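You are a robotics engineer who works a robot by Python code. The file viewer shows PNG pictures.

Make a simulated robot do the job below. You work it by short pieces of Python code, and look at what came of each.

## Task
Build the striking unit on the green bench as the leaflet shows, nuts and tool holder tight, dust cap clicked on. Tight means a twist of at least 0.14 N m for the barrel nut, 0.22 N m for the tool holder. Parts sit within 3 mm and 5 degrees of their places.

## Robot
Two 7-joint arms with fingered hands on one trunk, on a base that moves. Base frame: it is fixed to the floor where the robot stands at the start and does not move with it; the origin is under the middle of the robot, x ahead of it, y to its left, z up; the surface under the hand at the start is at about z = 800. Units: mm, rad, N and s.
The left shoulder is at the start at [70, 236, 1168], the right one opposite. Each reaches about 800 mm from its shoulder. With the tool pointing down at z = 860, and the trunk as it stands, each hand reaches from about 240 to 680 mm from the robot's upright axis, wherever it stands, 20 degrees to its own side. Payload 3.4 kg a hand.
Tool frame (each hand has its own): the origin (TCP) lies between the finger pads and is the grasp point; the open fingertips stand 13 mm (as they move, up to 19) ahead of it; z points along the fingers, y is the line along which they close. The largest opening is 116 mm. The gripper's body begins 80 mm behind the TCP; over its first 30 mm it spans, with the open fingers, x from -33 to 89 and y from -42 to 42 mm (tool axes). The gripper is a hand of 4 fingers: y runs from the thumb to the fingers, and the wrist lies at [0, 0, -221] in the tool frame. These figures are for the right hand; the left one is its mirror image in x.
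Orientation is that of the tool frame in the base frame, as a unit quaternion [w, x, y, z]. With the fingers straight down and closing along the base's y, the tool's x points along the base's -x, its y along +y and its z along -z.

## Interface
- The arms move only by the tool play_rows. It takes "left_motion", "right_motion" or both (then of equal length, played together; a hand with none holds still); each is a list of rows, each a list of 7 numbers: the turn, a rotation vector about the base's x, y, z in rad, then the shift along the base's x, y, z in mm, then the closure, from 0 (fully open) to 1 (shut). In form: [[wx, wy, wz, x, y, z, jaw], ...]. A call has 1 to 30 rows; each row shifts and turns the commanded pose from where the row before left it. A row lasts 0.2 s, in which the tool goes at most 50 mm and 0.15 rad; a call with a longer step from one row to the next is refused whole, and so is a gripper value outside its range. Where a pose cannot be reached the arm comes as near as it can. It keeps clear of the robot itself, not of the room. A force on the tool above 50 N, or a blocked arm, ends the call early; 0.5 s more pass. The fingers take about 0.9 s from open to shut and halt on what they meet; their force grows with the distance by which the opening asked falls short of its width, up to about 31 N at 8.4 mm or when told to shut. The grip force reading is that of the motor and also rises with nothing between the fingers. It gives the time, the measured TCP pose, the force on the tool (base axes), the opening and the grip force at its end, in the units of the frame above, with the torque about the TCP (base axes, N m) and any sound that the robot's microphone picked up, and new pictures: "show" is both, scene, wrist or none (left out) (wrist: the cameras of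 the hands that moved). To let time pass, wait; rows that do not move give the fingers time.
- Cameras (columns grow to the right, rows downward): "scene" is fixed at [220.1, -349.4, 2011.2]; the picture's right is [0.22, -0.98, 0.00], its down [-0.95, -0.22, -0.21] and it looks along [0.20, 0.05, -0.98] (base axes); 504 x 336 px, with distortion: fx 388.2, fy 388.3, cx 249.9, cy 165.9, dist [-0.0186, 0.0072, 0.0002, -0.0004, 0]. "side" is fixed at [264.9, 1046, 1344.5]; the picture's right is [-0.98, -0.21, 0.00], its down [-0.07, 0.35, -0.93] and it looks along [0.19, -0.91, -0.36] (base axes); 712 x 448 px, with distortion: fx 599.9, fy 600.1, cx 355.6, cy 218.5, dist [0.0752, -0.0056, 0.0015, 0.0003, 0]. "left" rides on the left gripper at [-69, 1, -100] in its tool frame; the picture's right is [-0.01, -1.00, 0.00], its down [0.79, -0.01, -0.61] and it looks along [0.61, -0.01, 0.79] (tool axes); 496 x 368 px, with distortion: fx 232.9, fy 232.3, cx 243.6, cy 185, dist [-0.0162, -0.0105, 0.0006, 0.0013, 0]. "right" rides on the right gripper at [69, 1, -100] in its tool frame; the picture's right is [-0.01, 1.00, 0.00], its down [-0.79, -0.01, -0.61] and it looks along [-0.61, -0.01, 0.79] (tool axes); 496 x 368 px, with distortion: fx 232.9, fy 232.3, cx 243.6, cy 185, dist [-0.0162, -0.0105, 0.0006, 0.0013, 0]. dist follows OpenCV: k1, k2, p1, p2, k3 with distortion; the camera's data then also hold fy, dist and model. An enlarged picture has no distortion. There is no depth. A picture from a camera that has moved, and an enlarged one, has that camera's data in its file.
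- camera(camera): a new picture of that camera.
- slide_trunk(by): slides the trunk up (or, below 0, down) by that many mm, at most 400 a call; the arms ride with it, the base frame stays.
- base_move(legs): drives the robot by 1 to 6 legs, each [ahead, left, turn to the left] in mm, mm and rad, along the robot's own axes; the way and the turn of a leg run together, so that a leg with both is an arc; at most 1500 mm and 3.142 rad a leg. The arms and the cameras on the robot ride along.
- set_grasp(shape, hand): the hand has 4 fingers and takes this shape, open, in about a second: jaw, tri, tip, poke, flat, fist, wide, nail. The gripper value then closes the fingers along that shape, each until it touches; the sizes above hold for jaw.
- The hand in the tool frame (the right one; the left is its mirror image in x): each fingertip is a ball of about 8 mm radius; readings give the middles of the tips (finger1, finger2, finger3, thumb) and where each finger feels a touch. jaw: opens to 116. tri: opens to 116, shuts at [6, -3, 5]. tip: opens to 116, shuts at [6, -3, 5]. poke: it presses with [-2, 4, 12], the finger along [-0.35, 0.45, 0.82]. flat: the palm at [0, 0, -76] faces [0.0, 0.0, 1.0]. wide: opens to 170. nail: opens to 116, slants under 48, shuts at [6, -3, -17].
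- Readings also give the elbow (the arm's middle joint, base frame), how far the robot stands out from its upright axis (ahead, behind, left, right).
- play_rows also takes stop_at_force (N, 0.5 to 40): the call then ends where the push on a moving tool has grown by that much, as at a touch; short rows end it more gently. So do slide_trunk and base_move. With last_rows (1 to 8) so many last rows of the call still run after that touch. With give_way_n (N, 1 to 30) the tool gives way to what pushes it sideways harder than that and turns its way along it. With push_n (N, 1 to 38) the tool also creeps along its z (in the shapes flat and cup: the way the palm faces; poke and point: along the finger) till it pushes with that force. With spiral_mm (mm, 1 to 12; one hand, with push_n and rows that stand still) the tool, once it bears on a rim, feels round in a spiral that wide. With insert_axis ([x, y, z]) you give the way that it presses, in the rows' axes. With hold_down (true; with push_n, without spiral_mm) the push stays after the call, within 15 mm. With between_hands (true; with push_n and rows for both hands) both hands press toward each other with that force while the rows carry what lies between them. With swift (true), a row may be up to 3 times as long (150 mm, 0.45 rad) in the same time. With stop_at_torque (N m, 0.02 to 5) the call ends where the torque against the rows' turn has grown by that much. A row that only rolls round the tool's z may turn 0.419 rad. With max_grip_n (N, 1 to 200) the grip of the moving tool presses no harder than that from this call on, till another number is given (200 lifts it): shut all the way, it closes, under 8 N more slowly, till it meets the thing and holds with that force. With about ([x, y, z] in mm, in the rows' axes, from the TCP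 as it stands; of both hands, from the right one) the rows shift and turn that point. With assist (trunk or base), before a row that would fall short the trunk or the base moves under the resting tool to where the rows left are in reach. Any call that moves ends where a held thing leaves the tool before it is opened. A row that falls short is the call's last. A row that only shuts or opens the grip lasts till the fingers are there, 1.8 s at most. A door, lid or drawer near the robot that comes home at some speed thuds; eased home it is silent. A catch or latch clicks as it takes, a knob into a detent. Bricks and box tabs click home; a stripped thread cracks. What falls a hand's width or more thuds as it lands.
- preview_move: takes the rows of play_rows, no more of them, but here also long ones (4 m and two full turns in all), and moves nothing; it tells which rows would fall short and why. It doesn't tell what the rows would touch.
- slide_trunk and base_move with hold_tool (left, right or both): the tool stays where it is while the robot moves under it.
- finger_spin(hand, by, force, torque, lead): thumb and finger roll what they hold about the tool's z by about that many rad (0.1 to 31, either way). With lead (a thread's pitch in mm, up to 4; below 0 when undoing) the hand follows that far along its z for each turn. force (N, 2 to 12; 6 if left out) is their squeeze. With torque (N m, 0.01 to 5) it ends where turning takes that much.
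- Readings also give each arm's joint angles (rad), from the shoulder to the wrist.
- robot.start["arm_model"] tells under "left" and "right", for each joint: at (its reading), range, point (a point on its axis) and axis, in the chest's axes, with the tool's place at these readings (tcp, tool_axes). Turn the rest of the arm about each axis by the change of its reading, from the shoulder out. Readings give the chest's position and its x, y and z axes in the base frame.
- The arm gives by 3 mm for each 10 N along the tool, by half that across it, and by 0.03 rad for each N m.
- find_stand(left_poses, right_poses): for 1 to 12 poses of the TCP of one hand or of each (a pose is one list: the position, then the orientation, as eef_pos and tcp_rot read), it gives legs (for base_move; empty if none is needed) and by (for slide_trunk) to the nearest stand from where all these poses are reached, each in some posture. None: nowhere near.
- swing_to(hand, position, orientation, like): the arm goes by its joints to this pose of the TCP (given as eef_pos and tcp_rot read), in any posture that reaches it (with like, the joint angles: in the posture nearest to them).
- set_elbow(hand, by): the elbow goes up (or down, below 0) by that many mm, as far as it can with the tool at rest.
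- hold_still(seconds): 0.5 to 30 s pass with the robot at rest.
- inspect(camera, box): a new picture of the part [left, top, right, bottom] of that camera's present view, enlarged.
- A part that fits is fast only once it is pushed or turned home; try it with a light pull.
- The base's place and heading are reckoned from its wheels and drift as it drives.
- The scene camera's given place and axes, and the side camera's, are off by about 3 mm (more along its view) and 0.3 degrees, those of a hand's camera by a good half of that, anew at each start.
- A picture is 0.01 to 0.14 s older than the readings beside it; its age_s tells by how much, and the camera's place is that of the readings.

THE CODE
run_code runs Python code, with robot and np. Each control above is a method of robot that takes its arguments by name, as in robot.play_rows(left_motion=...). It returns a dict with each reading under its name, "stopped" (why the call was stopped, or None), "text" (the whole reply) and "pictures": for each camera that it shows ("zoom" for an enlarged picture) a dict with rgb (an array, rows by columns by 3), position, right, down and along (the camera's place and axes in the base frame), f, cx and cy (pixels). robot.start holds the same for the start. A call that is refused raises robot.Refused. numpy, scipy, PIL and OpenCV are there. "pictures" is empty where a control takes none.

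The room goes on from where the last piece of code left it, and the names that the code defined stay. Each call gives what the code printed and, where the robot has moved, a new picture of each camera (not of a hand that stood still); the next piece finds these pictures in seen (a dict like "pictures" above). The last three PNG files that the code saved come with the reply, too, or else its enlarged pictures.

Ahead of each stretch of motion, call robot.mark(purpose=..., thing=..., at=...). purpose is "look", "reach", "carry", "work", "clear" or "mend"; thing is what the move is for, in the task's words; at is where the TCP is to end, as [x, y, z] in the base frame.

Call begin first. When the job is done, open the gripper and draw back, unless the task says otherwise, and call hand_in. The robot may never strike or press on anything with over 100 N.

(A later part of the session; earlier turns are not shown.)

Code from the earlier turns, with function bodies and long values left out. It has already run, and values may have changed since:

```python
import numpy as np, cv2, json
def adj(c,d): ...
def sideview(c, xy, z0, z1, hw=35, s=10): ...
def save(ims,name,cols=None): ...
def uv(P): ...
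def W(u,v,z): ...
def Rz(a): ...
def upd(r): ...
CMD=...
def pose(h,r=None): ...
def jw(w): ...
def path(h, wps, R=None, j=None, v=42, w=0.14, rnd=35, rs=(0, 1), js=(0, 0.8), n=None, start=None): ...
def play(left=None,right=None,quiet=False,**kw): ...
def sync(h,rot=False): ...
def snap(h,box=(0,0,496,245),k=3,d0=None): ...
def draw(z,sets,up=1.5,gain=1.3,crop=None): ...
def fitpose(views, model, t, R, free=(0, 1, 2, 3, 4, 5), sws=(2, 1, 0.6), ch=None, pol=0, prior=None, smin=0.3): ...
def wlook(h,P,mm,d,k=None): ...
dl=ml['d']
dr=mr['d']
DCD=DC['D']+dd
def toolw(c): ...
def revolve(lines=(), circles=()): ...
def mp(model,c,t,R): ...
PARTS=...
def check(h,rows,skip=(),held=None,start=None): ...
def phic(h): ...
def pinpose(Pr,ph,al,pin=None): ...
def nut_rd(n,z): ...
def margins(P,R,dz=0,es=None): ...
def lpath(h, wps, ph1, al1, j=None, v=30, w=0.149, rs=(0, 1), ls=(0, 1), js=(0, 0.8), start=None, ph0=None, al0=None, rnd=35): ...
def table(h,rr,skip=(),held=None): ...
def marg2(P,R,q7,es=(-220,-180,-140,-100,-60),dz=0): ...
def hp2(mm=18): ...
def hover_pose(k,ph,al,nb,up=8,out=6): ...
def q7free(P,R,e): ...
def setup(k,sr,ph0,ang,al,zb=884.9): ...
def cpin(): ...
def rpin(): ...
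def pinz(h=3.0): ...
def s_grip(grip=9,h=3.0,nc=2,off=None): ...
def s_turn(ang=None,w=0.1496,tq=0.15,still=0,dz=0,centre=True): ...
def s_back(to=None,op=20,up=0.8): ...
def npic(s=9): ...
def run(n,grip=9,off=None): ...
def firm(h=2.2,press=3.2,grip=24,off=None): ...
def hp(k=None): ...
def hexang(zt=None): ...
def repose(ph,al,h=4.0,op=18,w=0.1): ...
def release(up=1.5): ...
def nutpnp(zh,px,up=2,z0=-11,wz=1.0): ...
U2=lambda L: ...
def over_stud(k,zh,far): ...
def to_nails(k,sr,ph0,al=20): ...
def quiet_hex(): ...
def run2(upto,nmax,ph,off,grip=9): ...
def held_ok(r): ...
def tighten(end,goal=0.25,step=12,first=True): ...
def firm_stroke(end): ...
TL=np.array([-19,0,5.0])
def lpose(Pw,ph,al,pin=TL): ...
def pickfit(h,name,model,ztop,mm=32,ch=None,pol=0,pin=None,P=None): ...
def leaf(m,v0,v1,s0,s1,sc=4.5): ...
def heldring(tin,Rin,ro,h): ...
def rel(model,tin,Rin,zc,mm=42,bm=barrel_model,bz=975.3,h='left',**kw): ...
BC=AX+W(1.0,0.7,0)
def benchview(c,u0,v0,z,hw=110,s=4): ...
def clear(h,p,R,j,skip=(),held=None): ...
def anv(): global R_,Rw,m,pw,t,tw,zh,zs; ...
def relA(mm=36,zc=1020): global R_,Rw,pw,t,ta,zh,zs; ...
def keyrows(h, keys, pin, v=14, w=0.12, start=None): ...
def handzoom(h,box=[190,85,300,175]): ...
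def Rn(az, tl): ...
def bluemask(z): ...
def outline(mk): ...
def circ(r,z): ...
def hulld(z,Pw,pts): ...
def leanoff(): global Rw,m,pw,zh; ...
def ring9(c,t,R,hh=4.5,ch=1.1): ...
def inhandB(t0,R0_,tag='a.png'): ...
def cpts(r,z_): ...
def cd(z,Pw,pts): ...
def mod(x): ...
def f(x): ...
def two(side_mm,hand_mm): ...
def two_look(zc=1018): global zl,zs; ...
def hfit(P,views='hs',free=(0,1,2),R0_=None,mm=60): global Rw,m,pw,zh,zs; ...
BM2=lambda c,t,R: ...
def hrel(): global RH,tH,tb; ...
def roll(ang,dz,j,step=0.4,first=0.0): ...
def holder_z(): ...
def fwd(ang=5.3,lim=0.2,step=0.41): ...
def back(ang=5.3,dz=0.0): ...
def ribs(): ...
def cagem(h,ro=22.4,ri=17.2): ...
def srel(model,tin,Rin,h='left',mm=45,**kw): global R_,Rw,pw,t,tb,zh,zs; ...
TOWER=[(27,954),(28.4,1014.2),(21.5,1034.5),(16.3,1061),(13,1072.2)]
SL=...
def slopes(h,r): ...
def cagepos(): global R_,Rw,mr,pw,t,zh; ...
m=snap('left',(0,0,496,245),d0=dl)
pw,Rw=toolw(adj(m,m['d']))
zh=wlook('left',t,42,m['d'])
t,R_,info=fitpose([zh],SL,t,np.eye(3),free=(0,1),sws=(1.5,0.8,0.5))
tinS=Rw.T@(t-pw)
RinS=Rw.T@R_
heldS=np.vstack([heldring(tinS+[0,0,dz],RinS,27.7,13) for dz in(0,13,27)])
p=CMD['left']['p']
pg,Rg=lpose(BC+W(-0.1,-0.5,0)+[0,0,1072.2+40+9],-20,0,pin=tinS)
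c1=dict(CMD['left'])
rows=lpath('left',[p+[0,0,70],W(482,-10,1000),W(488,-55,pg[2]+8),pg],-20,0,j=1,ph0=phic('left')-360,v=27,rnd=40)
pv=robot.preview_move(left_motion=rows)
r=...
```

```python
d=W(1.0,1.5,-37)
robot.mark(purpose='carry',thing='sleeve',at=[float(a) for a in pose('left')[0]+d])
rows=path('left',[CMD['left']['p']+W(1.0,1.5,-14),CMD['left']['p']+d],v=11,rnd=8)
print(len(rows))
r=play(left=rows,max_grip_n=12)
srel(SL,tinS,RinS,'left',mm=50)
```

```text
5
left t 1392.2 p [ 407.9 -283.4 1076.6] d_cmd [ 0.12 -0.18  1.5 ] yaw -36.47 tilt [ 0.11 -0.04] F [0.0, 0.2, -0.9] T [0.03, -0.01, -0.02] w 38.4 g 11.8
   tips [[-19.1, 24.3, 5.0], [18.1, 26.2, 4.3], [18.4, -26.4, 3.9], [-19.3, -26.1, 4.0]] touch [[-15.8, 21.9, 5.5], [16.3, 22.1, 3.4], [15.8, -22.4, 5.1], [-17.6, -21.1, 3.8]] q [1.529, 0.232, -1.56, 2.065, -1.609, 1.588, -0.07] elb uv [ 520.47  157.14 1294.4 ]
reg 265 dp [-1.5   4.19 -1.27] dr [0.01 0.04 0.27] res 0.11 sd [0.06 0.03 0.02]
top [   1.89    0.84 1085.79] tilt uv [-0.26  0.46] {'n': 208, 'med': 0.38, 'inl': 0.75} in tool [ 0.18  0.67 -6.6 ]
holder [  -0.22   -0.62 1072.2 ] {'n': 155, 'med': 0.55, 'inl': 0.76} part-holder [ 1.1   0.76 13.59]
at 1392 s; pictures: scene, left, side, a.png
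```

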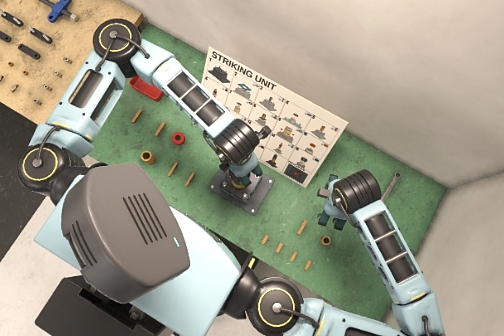

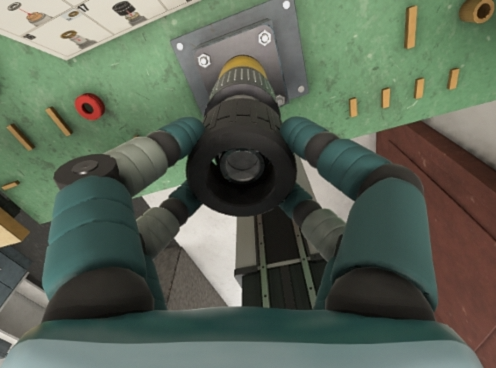

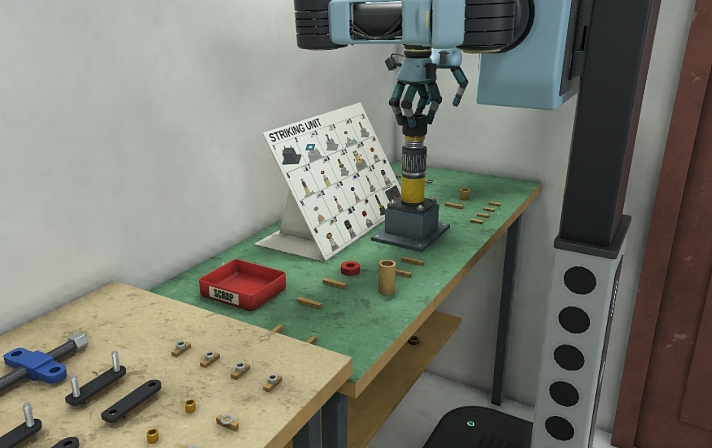

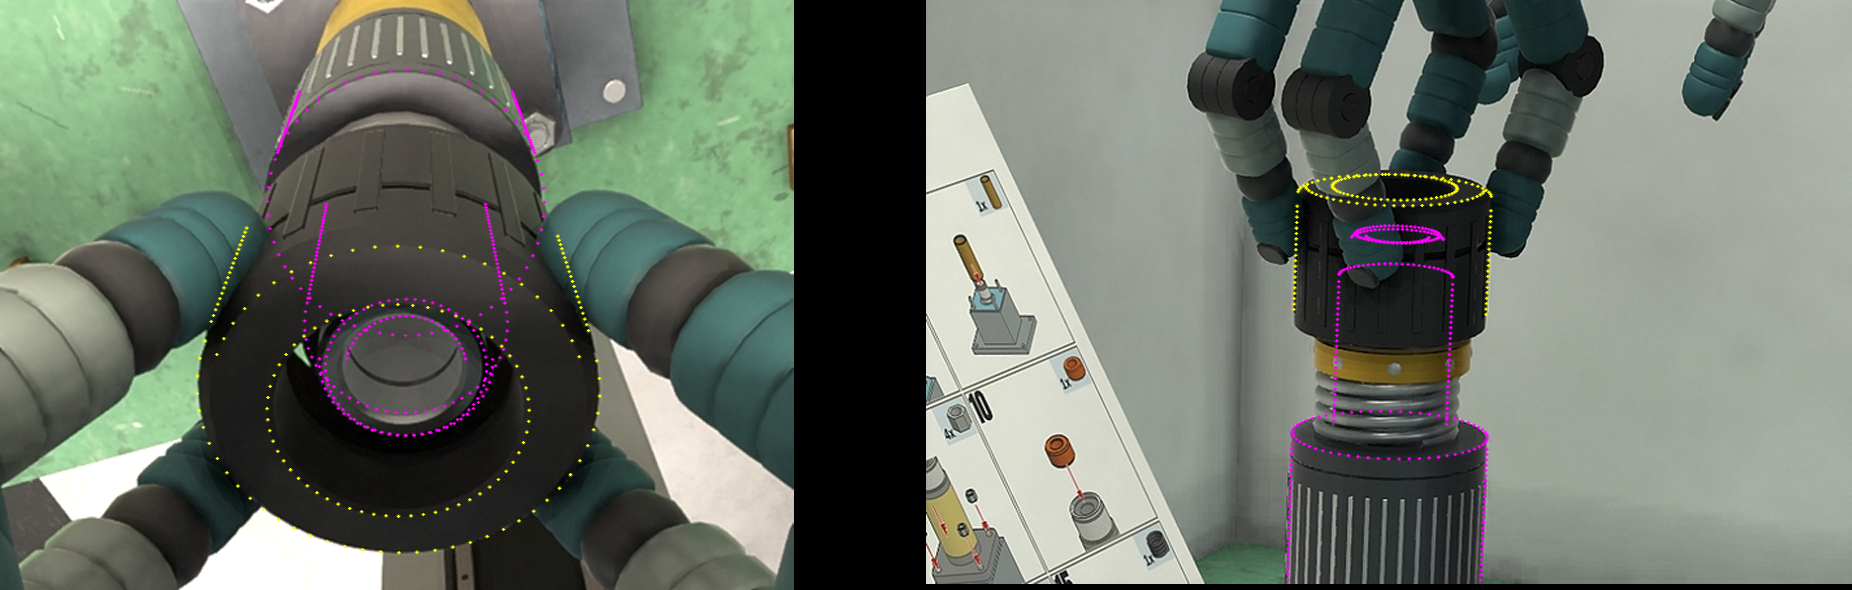

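```python
d=W(-1.15,-0.55,-20)
robot.mark(purpose='carry',thing='sleeve',at=[float(a) for a in pose('left')[0]+W(-1.15,-0.55,-31)])
rows=[[0,0,0,*W(-1.15,-0.55,-1.5),1]]+[[0,0,0,0,0,-3,1]]*2+[[0,0,0,0,0,-4.5,1]]*3
rows=[[float(a) for a in r_] for r_ in rows]
r=play(left=rows,max_grip_n=12,stop_at_force=4)
if r['stopped']: sync('left')
srel(SL,tinS,RinS,'left',mm=50)
```

```text
left t 1393.9 p [ 407.2 -285.1 1056.9] d_cmd [ 0.68 -1.71  2.8 ] yaw -36.47 tilt [ 0.11 -0.04] F [-0.1, 2.0, -0.5] T [0.02, 0.05, 0.03] w 38.2 g 11.7
   tips [[-19.1, 24.3, 5.0], [18.1, 26.2, 4.3], [18.4, -26.4, 3.9], [-19.3, -26.1, 4.0]] touch [[-15.3, 21.4, 5.5], [15.6, 22.0, 4.2], [16.4, -22.1, 5.3], [-16.9, -21.2, 3.7]] q [1.499, 0.229, -1.604, 2.059, -1.66, 1.557, -0.068] elb uv [ 520.14  155.88 1282.5 ]
reg 234 dp [-1.42  4.28 -0.96] dr [0.02 0.21 0.22] res 0.12 sd [0.06 0.03 0.02]
top [   1.04    0.01 1065.44] tilt uv [-0.24  0.44] {'n': 218, 'med': 0.43, 'inl': 0.77} in tool [ 0.18  0.69 -6.59]
holder [  -0.06   -0.13 1072.2 ] {'n': 191, 'med': 0.49, 'inl': 0.75} part-holder [ 0.1  -0.56 -6.76]
at 1394 s; pictures: scene, left, side, a.png
```

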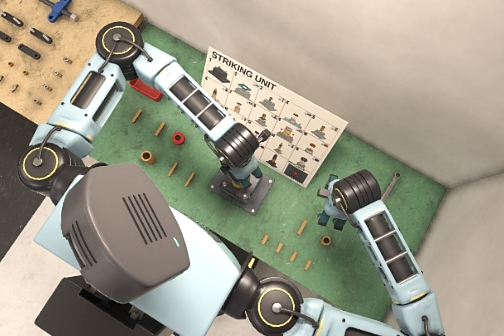

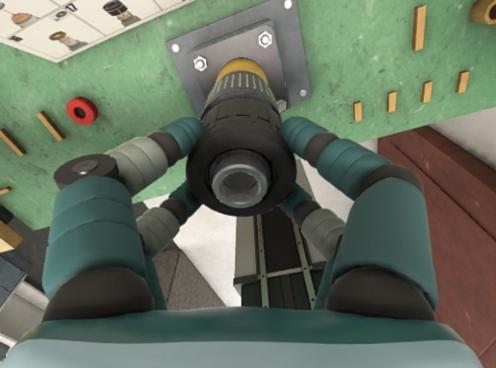

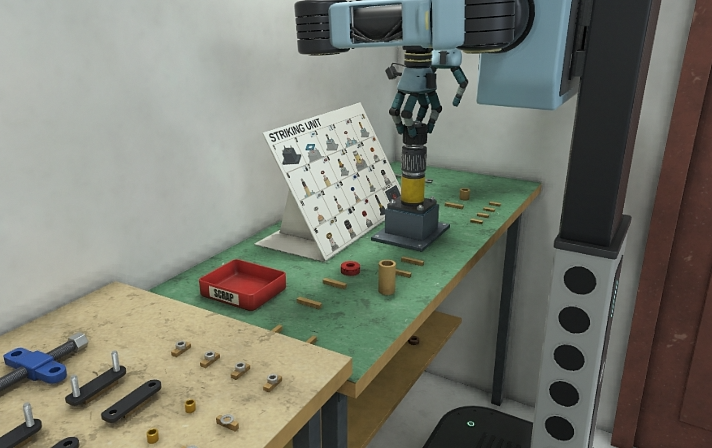

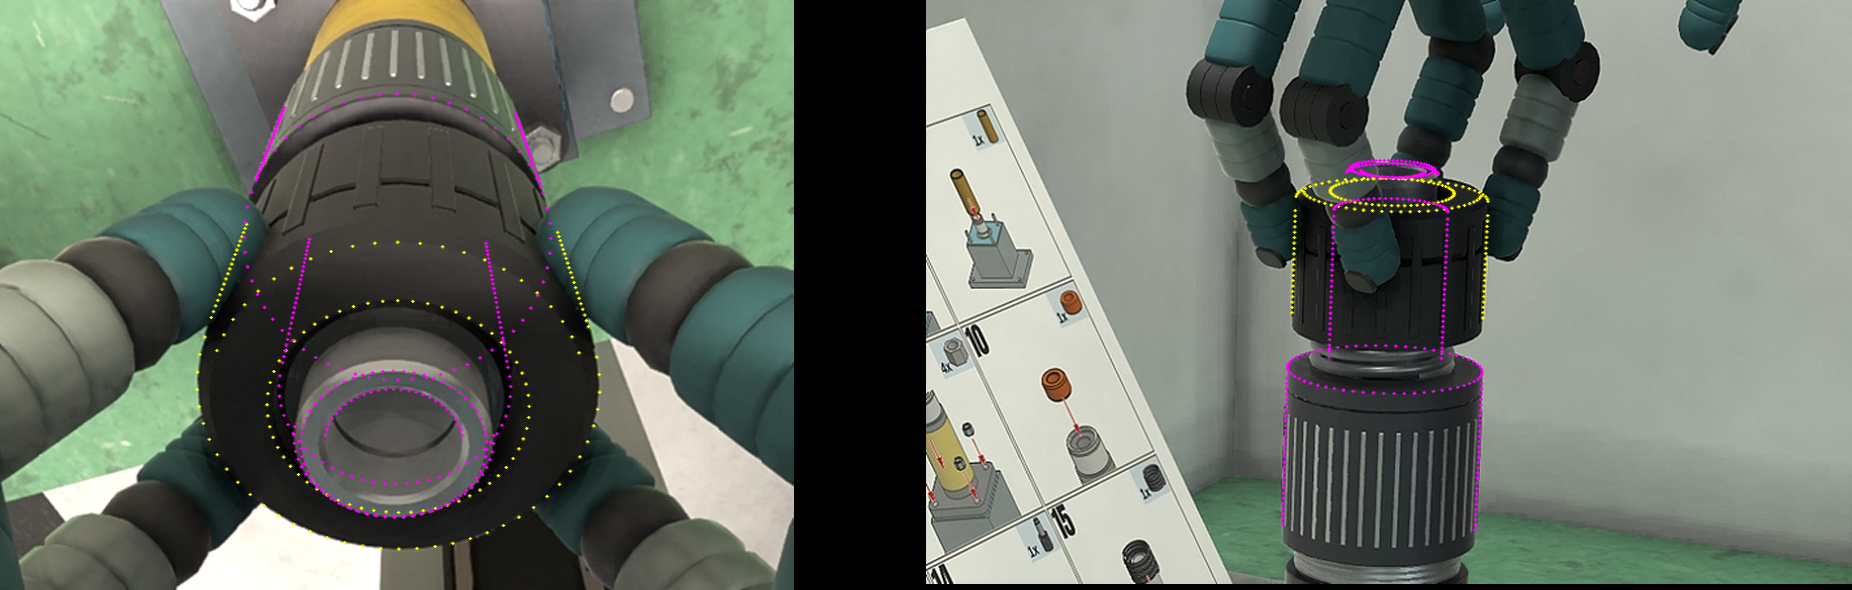

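```python
rows=[[0,0,0,*W(0,0.3,-3),1]]+[[0,0,0,0,0,-3,1]]+[[0,0,0,0,0,-1.5,1]]*5
rows=[[float(a) for a in r_] for r_ in rows]
r=play(left=rows,max_grip_n=12,stop_at_force=3)
if r['stopped']: sync('left')
srel(SL,tinS,RinS,'left',mm=50)
```

```text
STOPPED stopped in row 5 (left hand): the force on the tool changed by as much as was asked; the commanded pose now lies on the row's line, as far along as the tool got
stopped in row 5 (left hand): the force on the tool changed by as much as was asked; the commanded pose now lies on the row's line, as far along as the tool got
left t 1395.4 p [ 407.5 -284.9 1049.1] d_cmd [ 0.89 -1.79  8.5 ] yaw -36.47 tilt [ 0.11 -0.04] F [0.2, 1.0, -0.1] T [-0.01, -0.04, 0.03] w 38.6 g 11.7
   tips [[-19.1, 24.3, 5.0], [18.1, 26.2, 4.3], [18.4, -26.4, 3.9], [-19.3, -26.1, 4.0]] touch [[-16.5, 20.6, 4.7], [15.8, 22.1, 4.1], [16.4, -22.2, 5.5], [-16.6, -20.9, 3.9]] q [1.491, 0.229, -1.621, 2.058, -1.676, 1.545, -0.07] elb uv [ 521.33  155.11 1280.4 ]
reg 230 dp [-1.52  4.02  0.2 ] dr [0.1  0.16 0.29] res 0.11 sd [0.05 0.02 0.02]
top [   1.16    0.06 1058.04] tilt uv [-0.21  0.33] {'n': 208, 'med': 0.44, 'inl': 0.78} in tool [ 0.17  0.62 -6.49]
holder [  -0.03   -0.07 1072.2 ] {'n': 215, 'med': 0.5, 'inl': 0.75} part-holder [  0.19  -0.57 -14.16]
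at 1395 s; pictures: scene, left, side, a.png
```

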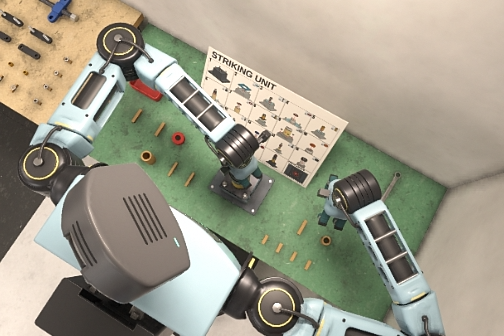

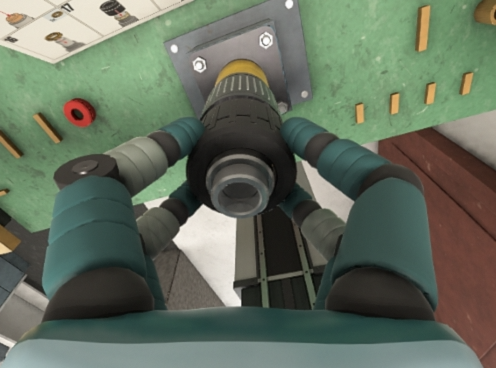

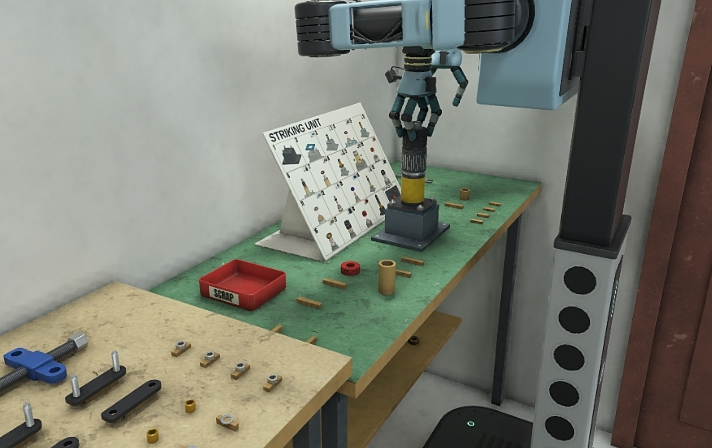

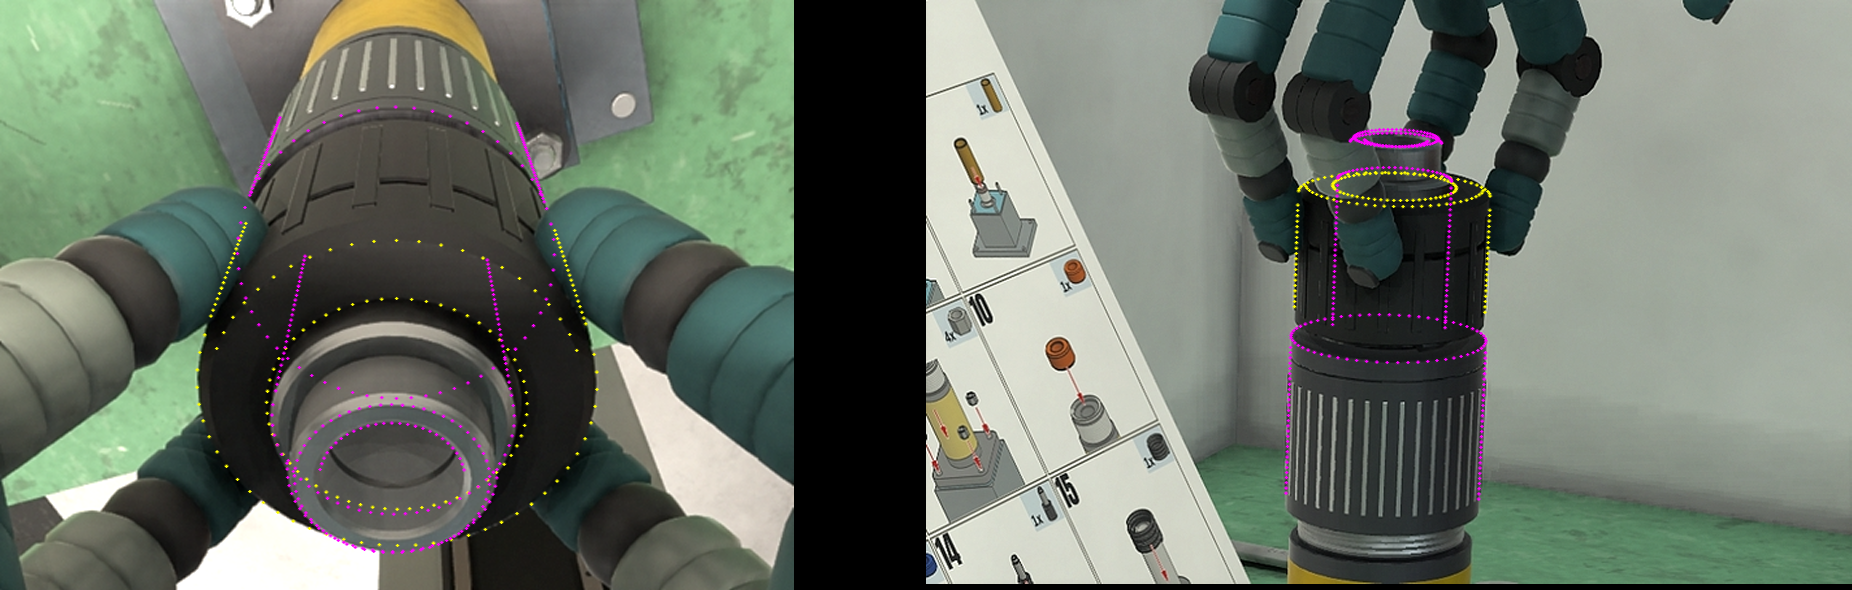

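```python
CAPP=W(497.1,106.4,810)
z1=wlook('side',CAPP,24,DCD);z2=wlook('left',CAPP,30,dl)
save([z1['rgb'],z2['rgb']],'a.png')
import glob,os
print([f for f in sorted(glob.glob('*.png'),key=os.path.getmtime) if not f[0].isdigit()])
```

```text
['MS.png', 'MD.png', 'MR.png', 'ML.png', 'c.png', 'b.png', 'a.png']
at 1395 s; pictures: a.png
```

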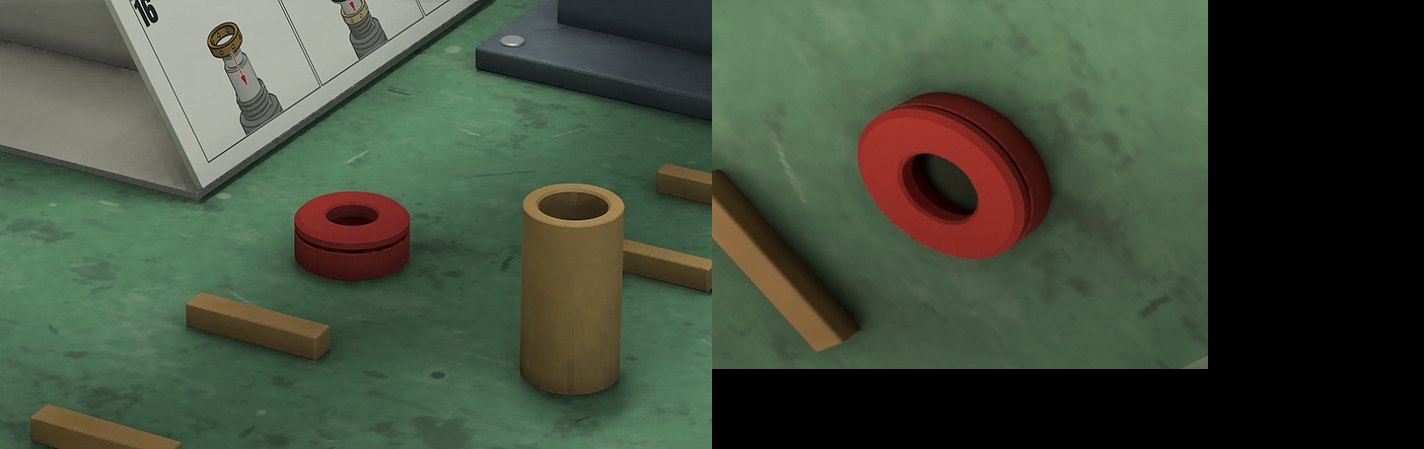

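```python
m=snap('left',(0,0,496,245),d0=dl)
z2=wlook('left',CAPP,30,m['d'])
sv=sideview(z1,CAPP[:2],798,828,hw=28,s=14)
print(sv.shape)
# leaflet bottom row, seen by the left camera
def lf(v,z): return W(565+0.573*(z-804),v,z)
a=wlook('left',lf(-70,835),50,m['d']);b=wlook('left',lf(-150,835),50,m['d']);c=wlook('left',lf(10,835),50,m['d'])
save([sv,np.rot90(c['rgb'],0).copy(),a['rgb'],b['rgb']],'a.png',cols=2)
```

```text
reg 231 dp [-1.5   4.02  0.2 ] dr [0.1  0.16 0.29] res 0.11 sd [0.05 0.02 0.02]
(421, 785, 3)
at 1395 s; pictures: a.png
```

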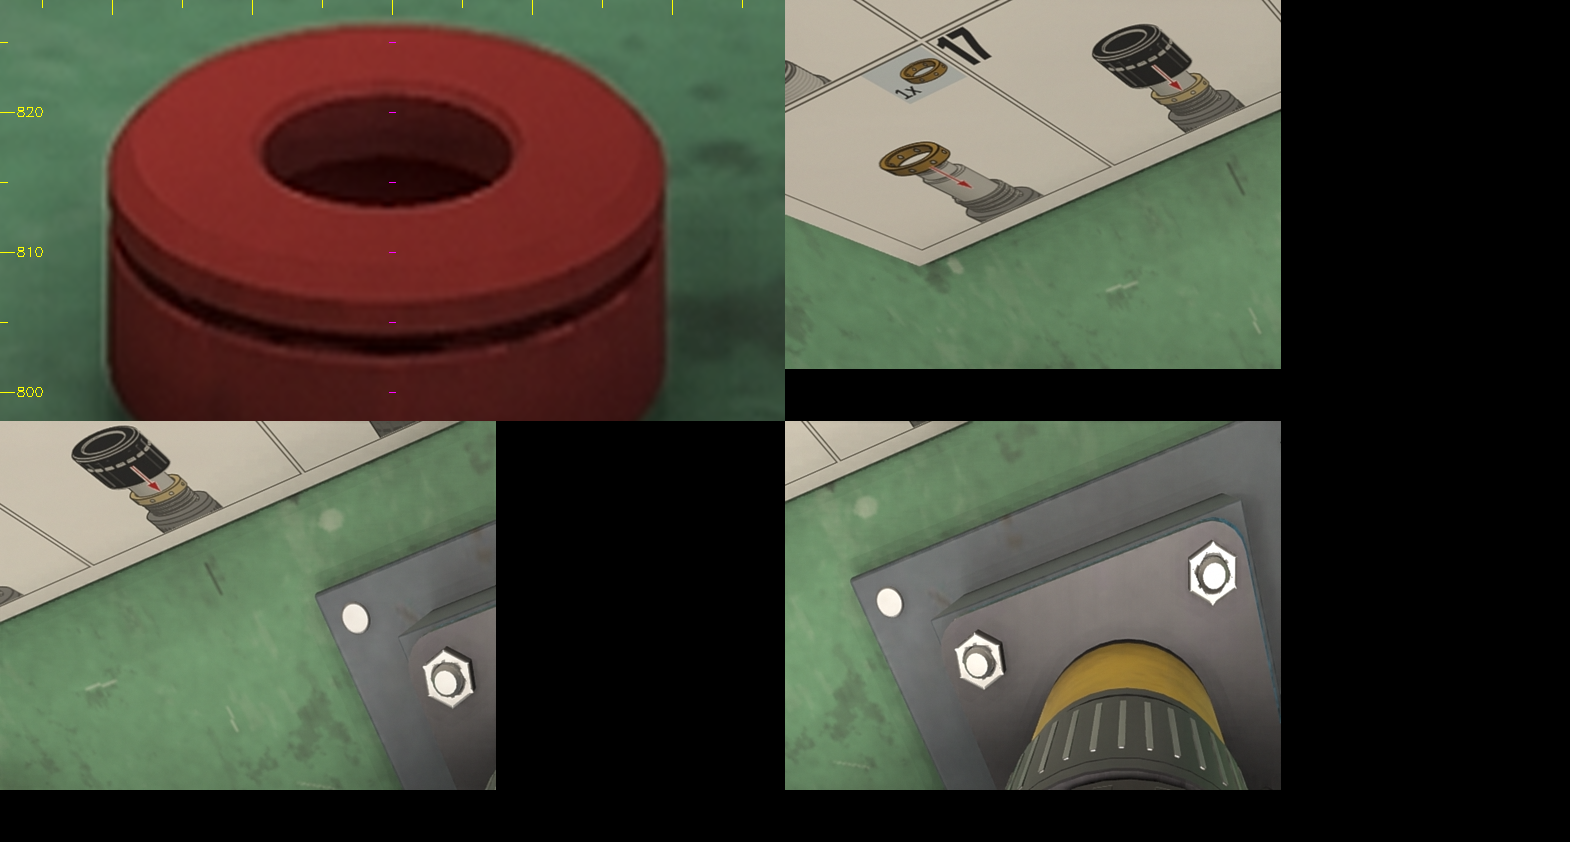

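```python
a=wlook('right',lf(-120,850),60,dr);b=wlook('right',lf(-200,850),60,dr)
z=robot.inspect(camera='scene',box=[240,140,324,196])['pictures']['zoom']
save([np.rot90(a['rgb'],1).copy(),np.rot90(b['rgb'],1).copy(),z['rgb']],'a.png')
TOWER[:]=[(27,954),(28.4,1014.2),(27.8,1058),(16.3,1061),(13,1072.2)]
CP=revolve(lines=[(19.9,-13,-6)],circles=[(17.9,0,1,'all'),(19.9,-2,1,'back'),(9.0,-0.7,-1,'back'),(19.9,-14.6,1,'front')])
t,R_,info=fitpose([z1,z2],CP,W(497.1,106.4,817.2),np.eye(3),free=(0,1,2),sws=(2,1,0.5));print(uv(t),info)
save([draw(z1,[mp(CP,z1,t,R_)],up=1.3),draw(z2,[mp(CP,z2,t,R_)],up=1.6)],'b.png')
capP=t.copy()
```

```text
[497.35 106.69 817.97] {'n': 240, 'med': 0.49, 'inl': 0.82}
at 1395 s; pictures: a.png, b.png
```

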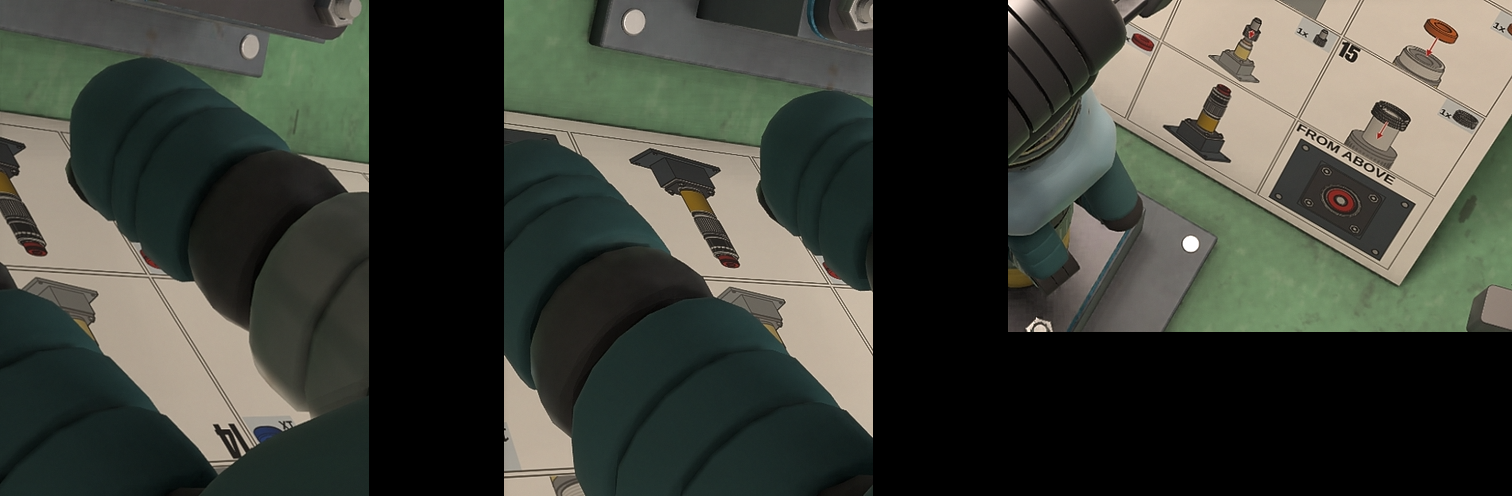

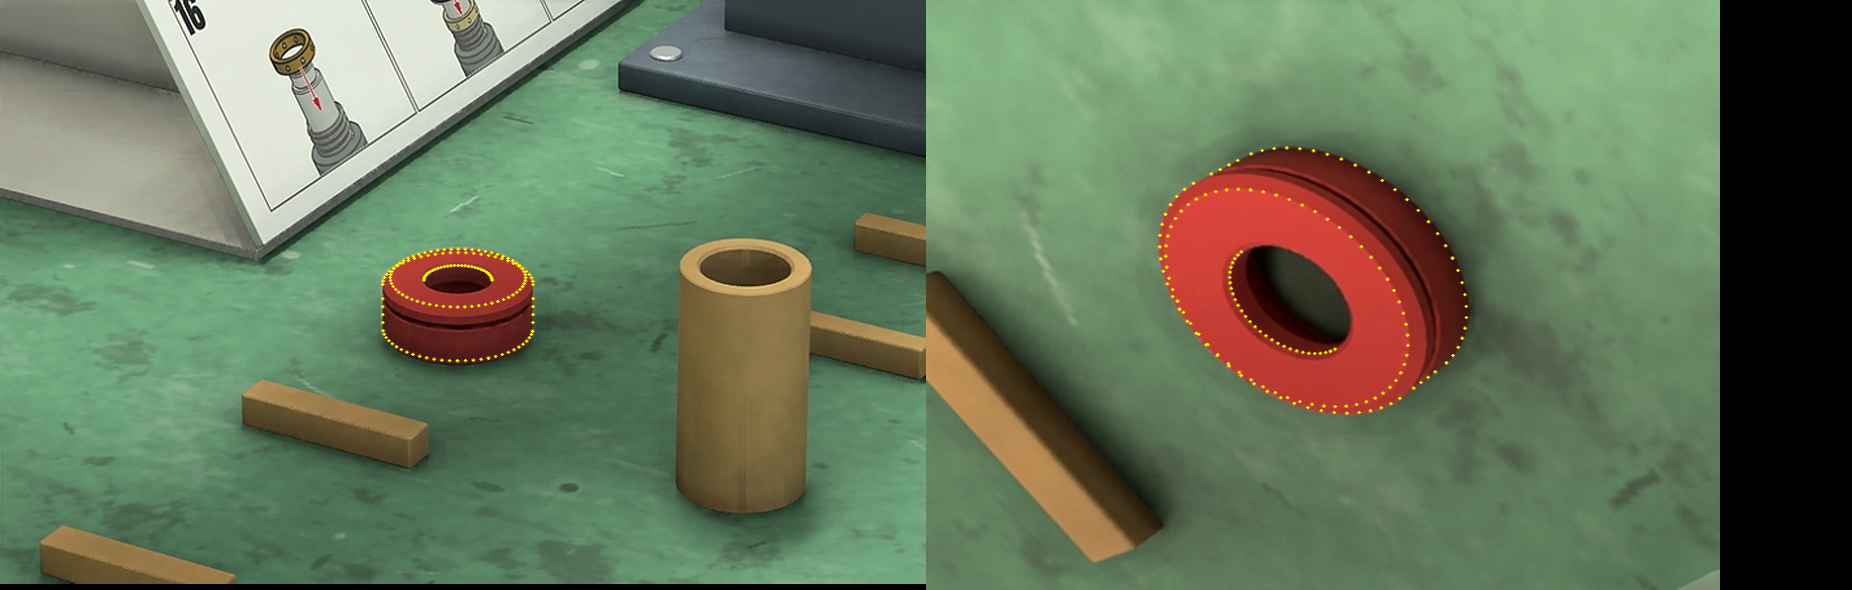

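```python
CP=revolve(lines=[(19.9,-14.5,-6.5)],circles=[(17.9,0,1,'all'),(19.9,-2,1,'back'),(9.0,-0.7,-1,'back'),(19.9,-15.4,1,'front')])
PARTS['cap']=(uv(capP)[:2],20,818)
p=CMD['left']['p']
pg,Rg=lpose(capP+[0,0,13],-20,0,pin=TL)
c1=dict(CMD['left']);c1['j']=0
wps=[p+[0,0,58],W(492,-40,p[2]+55),W(495,85,960),pg+[0,0,55],pg]
rowsC=lpath('left',wps,-20,0,j=jw(54),ph0=phic('left')-360,v=34,rnd=35,js=(0.2,0.75),start=c1)
check('left',rowsC,start=c1);print(uv(pg))
print(np.round(np.array(rowsC)[:5,3:],1))
pv=robot.preview_move(left_motion=rowsC);print(pv['text'][:200])
```

```text
left 15 rows; nearest [('cap', (11.5, 15)), ('strips', (16.8, 15)), ('bench', (20.7, 15)), ('tower', (21.9, 4))] wrist dist 268 351
[480.23 109.92 833.68]
[[ 0.   0.  14.6  0. ]
 [ 3.1  6.2 32.4  0. ]
 [14.  27.7  9.9  0. ]
 [15.3 30.2 -0.9  0. ]
 [14.1 29.6 -7.2  0.1]]
every row is in reach
left fingertips at the last pose, as now bent (base frame): [[520.0, -31.0, 829.0], [491.0, -7.0, 829.0], [459.0, -49.0, 829.0], [490.0, -72.0, 829.0]]
at 1395 s; pictures: scene, side
```

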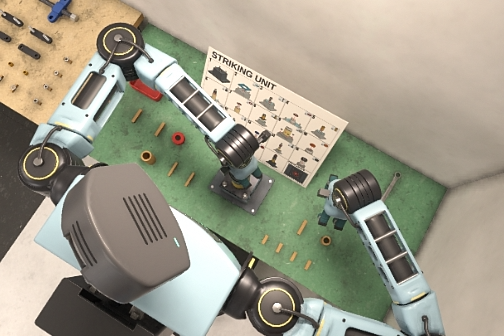

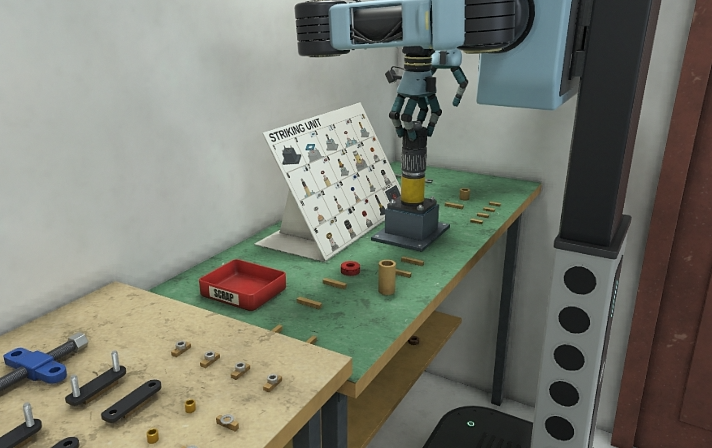

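```python
robot.mark(purpose='clear',thing='sleeve',at=[float(a) for a in p+[0,0,55]])
r=upd(robot.set_grasp(shape='tip',hand='left'));CMD['left']['j']=0
print(r['stopped'],r['left_width'],r['left_shape'],r['left_fingertips'],r['left_wrist_force'],r['left_eef_pos'])
if r['left_width']>100 and not r['stopped']:
    robot.mark(purpose='reach',thing='dust cap',at=[float(a) for a in pg])
    r=play(left=rowsC)
    t,off=pickfit('left','cap',CP,818,pin=TL,mm=32,P=capP)
    zs=wlook('side',BC+[0,0,1040],45,DCD);zh=wlook('right',BC+[0,0,1030],45,dr)
    save([zs['rgb'],zh['rgb']],'b.png')
```

```text
None 114.9 tip [[-19.3, 64.2, 6.0], [19.5, 60.4, 6.7], [19.7, -63.9, 5.4], [-18.4, -64.1, 4.5]] [-0.6, 0.4, -0.5] [406.5, -284.3, 1048.5]
left t 1399.9 p [489.7 -39.  832.6] d_cmd [-1.17  2.89 -1.08] yaw -36.47 tilt [-0.04 -0.11] F [-0.2, 0.8, -0.9] T [0.0, 0.02, 0.0] w 53.7 g 0.1
   tips [[-19.0, 34.8, 5.7], [19.2, 34.9, 4.7], [19.1, -34.7, 5.4], [-19.2, -35.4, 4.1]] touch None q [1.03, 1.072, -1.902, 2.091, -2.278, 1.054, -0.642] elb uv [ 376.56  348.66 1218.7 ]
reg 52 dp [-2.11  2.49  0.6 ] dr [0.09 0.09 0.25] res 0.21 sd [0.04 0.07 0.04]
part uv [497.43 106.87 818.  ] {'n': 145, 'med': 0.74, 'inl': 0.6} pw-read [0.   1.67 2.77]
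part-pin uv [  1.67  -1.03 -12.37]
at 1400 s; pictures: scene, left, side, a.png, b.png
```

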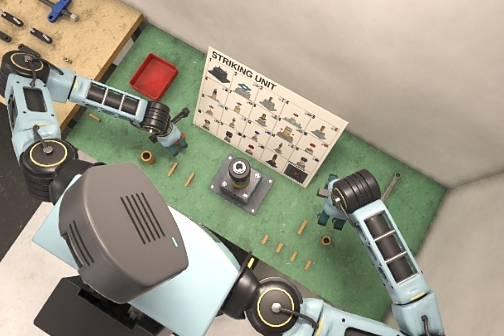

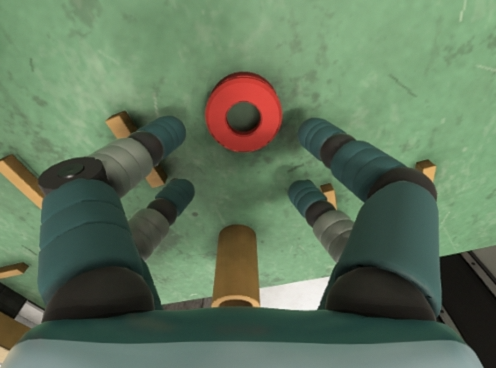

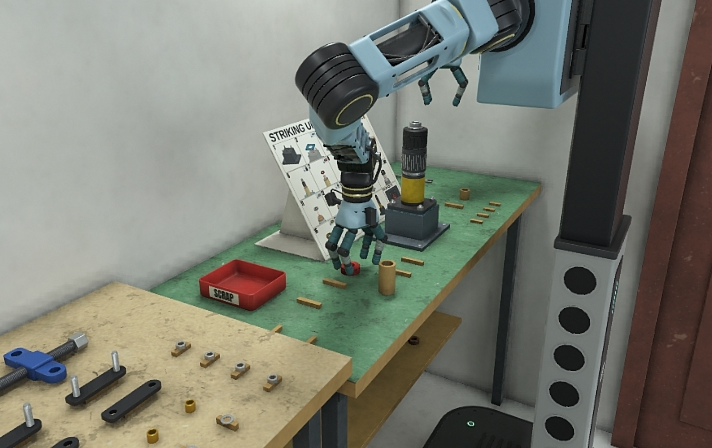

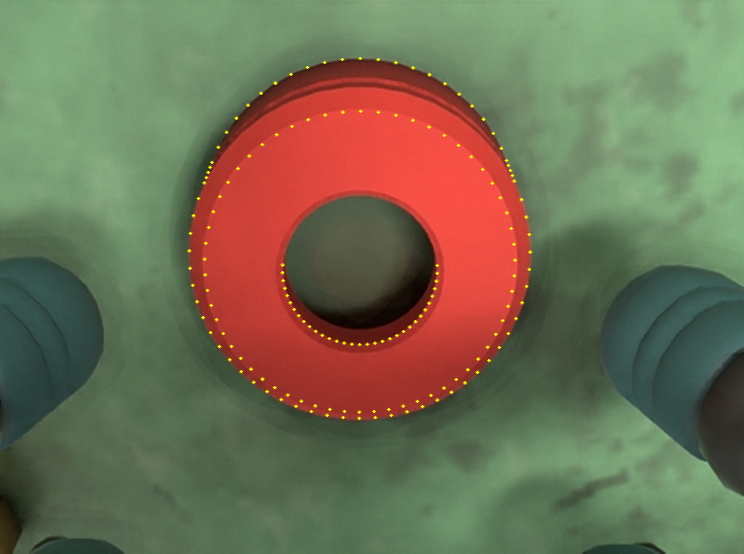

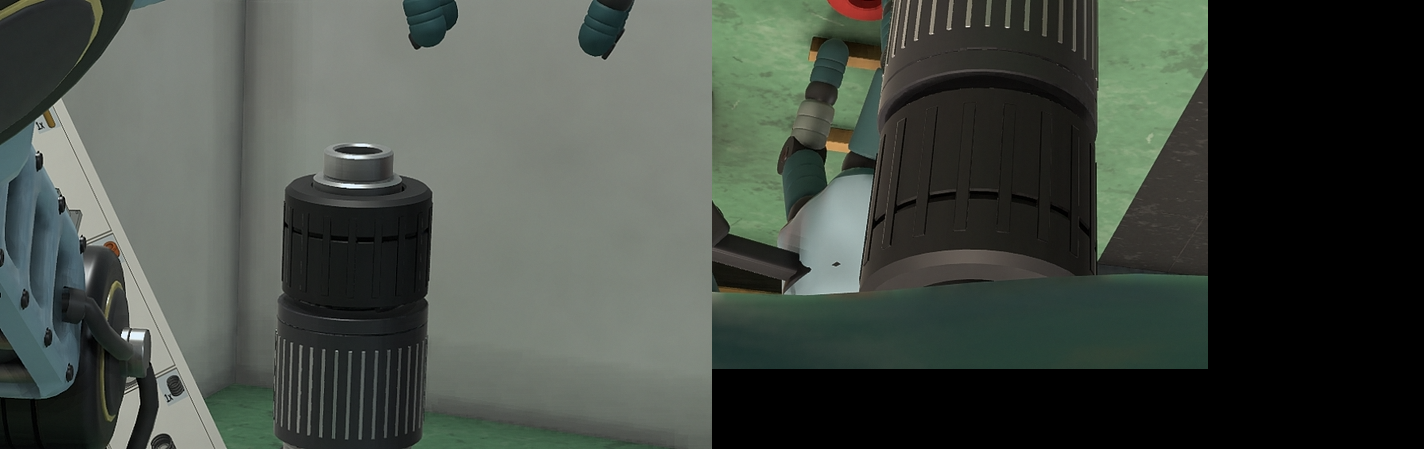

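```python
capP=t.copy()
d=W(1.1,-0.3,-19.5)
robot.mark(purpose='reach',thing='dust cap',at=[float(a) for a in pose('left')[0]+d])
rows=[[0,0,0,*W(1.1,-0.3,-6),jw(52)],[0,0,0,0,0,-6,jw(50)],[0,0,0,0,0,-4.5,jw(50)],[0,0,0,0,0,-3,jw(50)]]
rows=[[float(a) for a in r_] for r_ in rows]
r=play(left=rows,stop_at_force=3)
if r['stopped']: sync('left')
t,off=pickfit('left','cap',CP,818,pin=TL,mm=32,P=capP)
print('off in tool',pose('left')[1].T@off)
zs=wlook('side',CAPP,24,DCD);save([zs['rgb']],'b.png')
```

```text
left t 1401.3 p [490.7 -42.3 815. ] d_cmd [-1.12  0.21  0.82] yaw -36.47 tilt [-0.04 -0.11] F [-1.0, 0.8, 0.7] T [0.0, -0.03, 0.01] w 50.0 g 0.0
   tips [[-19.0, 32.8, 4.6], [18.8, 32.7, 4.8], [19.7, -33.2, 5.3], [-19.3, -33.3, 5.6]] touch None q [0.997, 1.028, -1.908, 2.026, -2.299, 1.019, -0.637] elb uv [ 384.24  343.03 1209.4 ]
reg 37 dp [-1.55  3.56  0.06] dr [0.15 0.15 0.3 ] res 0.26 sd [0.06 0.08 0.04]
part uv [497.44 106.88 818.  ] {'n': 148, 'med': 0.78, 'inl': 0.58} pw-read [0.28 2.73 2.13]
part-pin uv [-0.22  0.72  5.85]
off in tool [ 0.43  0.6  -5.85]
at 1401 s; pictures: scene, left, side, a.png, b.png
```

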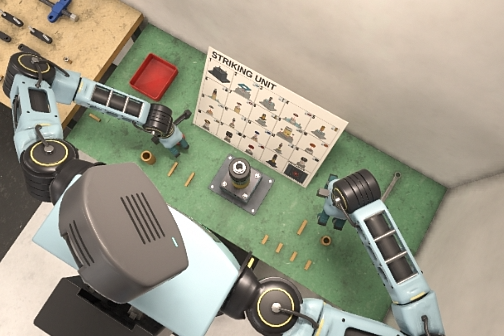

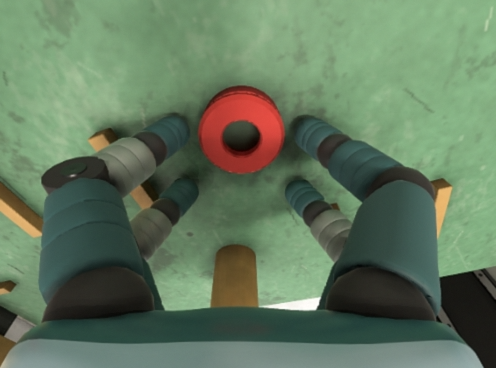

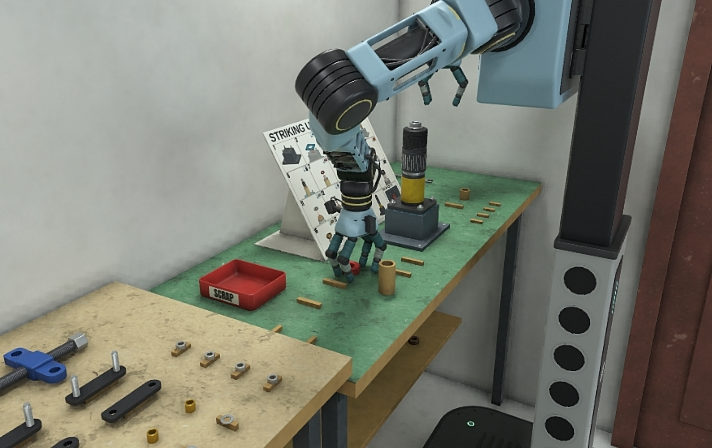

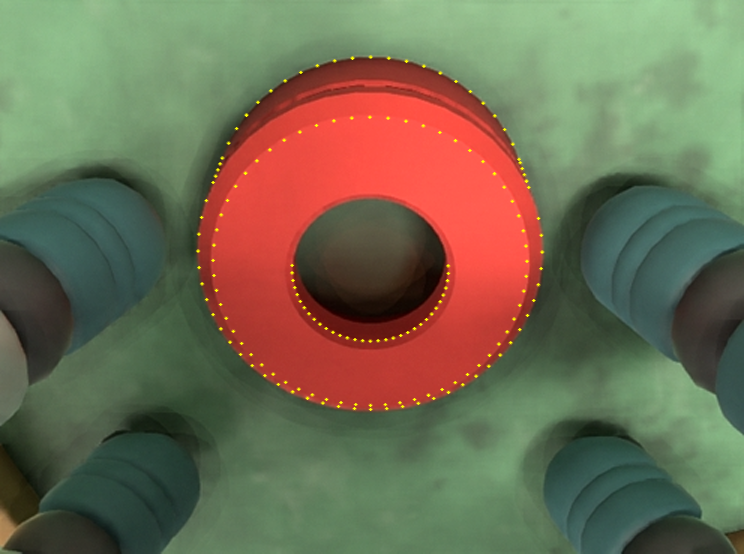

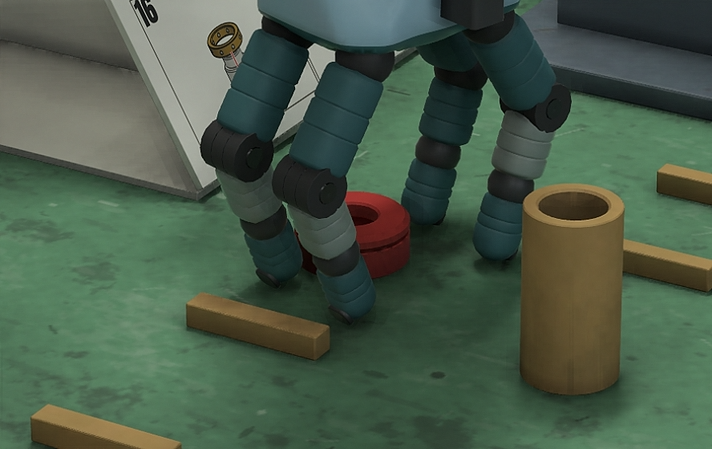

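```python
rows=[[0,0,0,0,0,-0.7,jw(44)]]+[[0,0,0,0,0,0,1]]*4
r=play(left=rows,max_grip_n=10)
print(slopes('left',r))
```

```text
left_mean force: [-0.06, -0.05, 0.87]
right_mean force: [0.03, 0.08, -0.07]
left t 1403.4 p [491.2 -41.9 814.9] d_cmd [-0.62  0.61  1.42] yaw -36.47 tilt [-0.04 -0.11] F [-0.2, -0.4, 1.5] T [-0.02, 0.0, 0.04] w 26.0 g 0.0
   tips [[-19.1, 27.2, 5.3], [19.3, 8.8, 4.1], [18.8, -6.7, 5.1], [-19.6, -27.9, 5.0]] touch [None, None, [20.1, -7.3, 13.9], None] q [0.997, 1.03, -1.908, 2.025, -2.299, 1.018, -0.639] elb uv [ 379.49  342.77 1208.8 ]
[None, None, 81, None]
at 1404 s; pictures: scene, left, side
```

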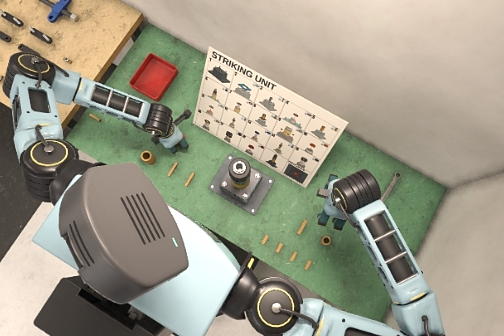

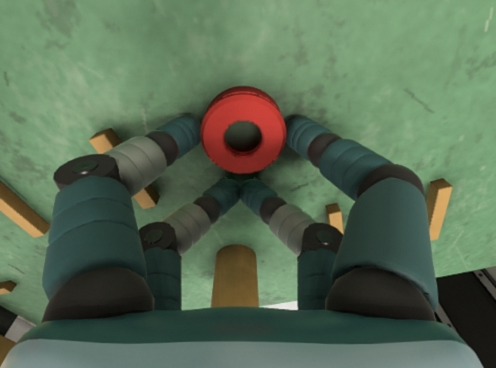

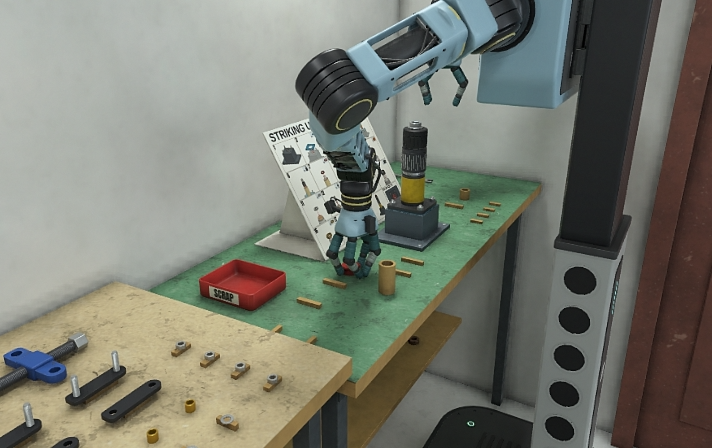

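```python
r=play(left=[[0,0,0,0,0,0,1]]*3,max_grip_n=10)
print(slopes('left',r))
```

```text
left_mean force: [0.03, 0.06, 0.09]
right_mean force: [0.15, -0.12, 0.01]
left t 1404.5 p [491.8 -40.2 812.3] d_cmd [-0.02  2.31 -1.18] yaw -36.47 tilt [ 0.11 -0.04] F [-0.4, -0.3, 1.5] T [0.04, -0.03, 0.0] w 24.0 g 9.9
   tips [[-19.5, 22.9, 4.1], [19.0, 5.9, 3.6], [19.2, -3.3, 4.4], [-18.9, -24.6, 4.3]] touch [[-19.1, 19.6, 4.9], None, None, [-17.5, -19.4, 3.7]] q [0.995, 1.026, -1.908, 2.023, -2.299, 1.018, -0.637] elb uv [ 381.19  341.74 1211.9 ]
[14, None, None, -6]
at 1405 s; pictures: scene, side
```

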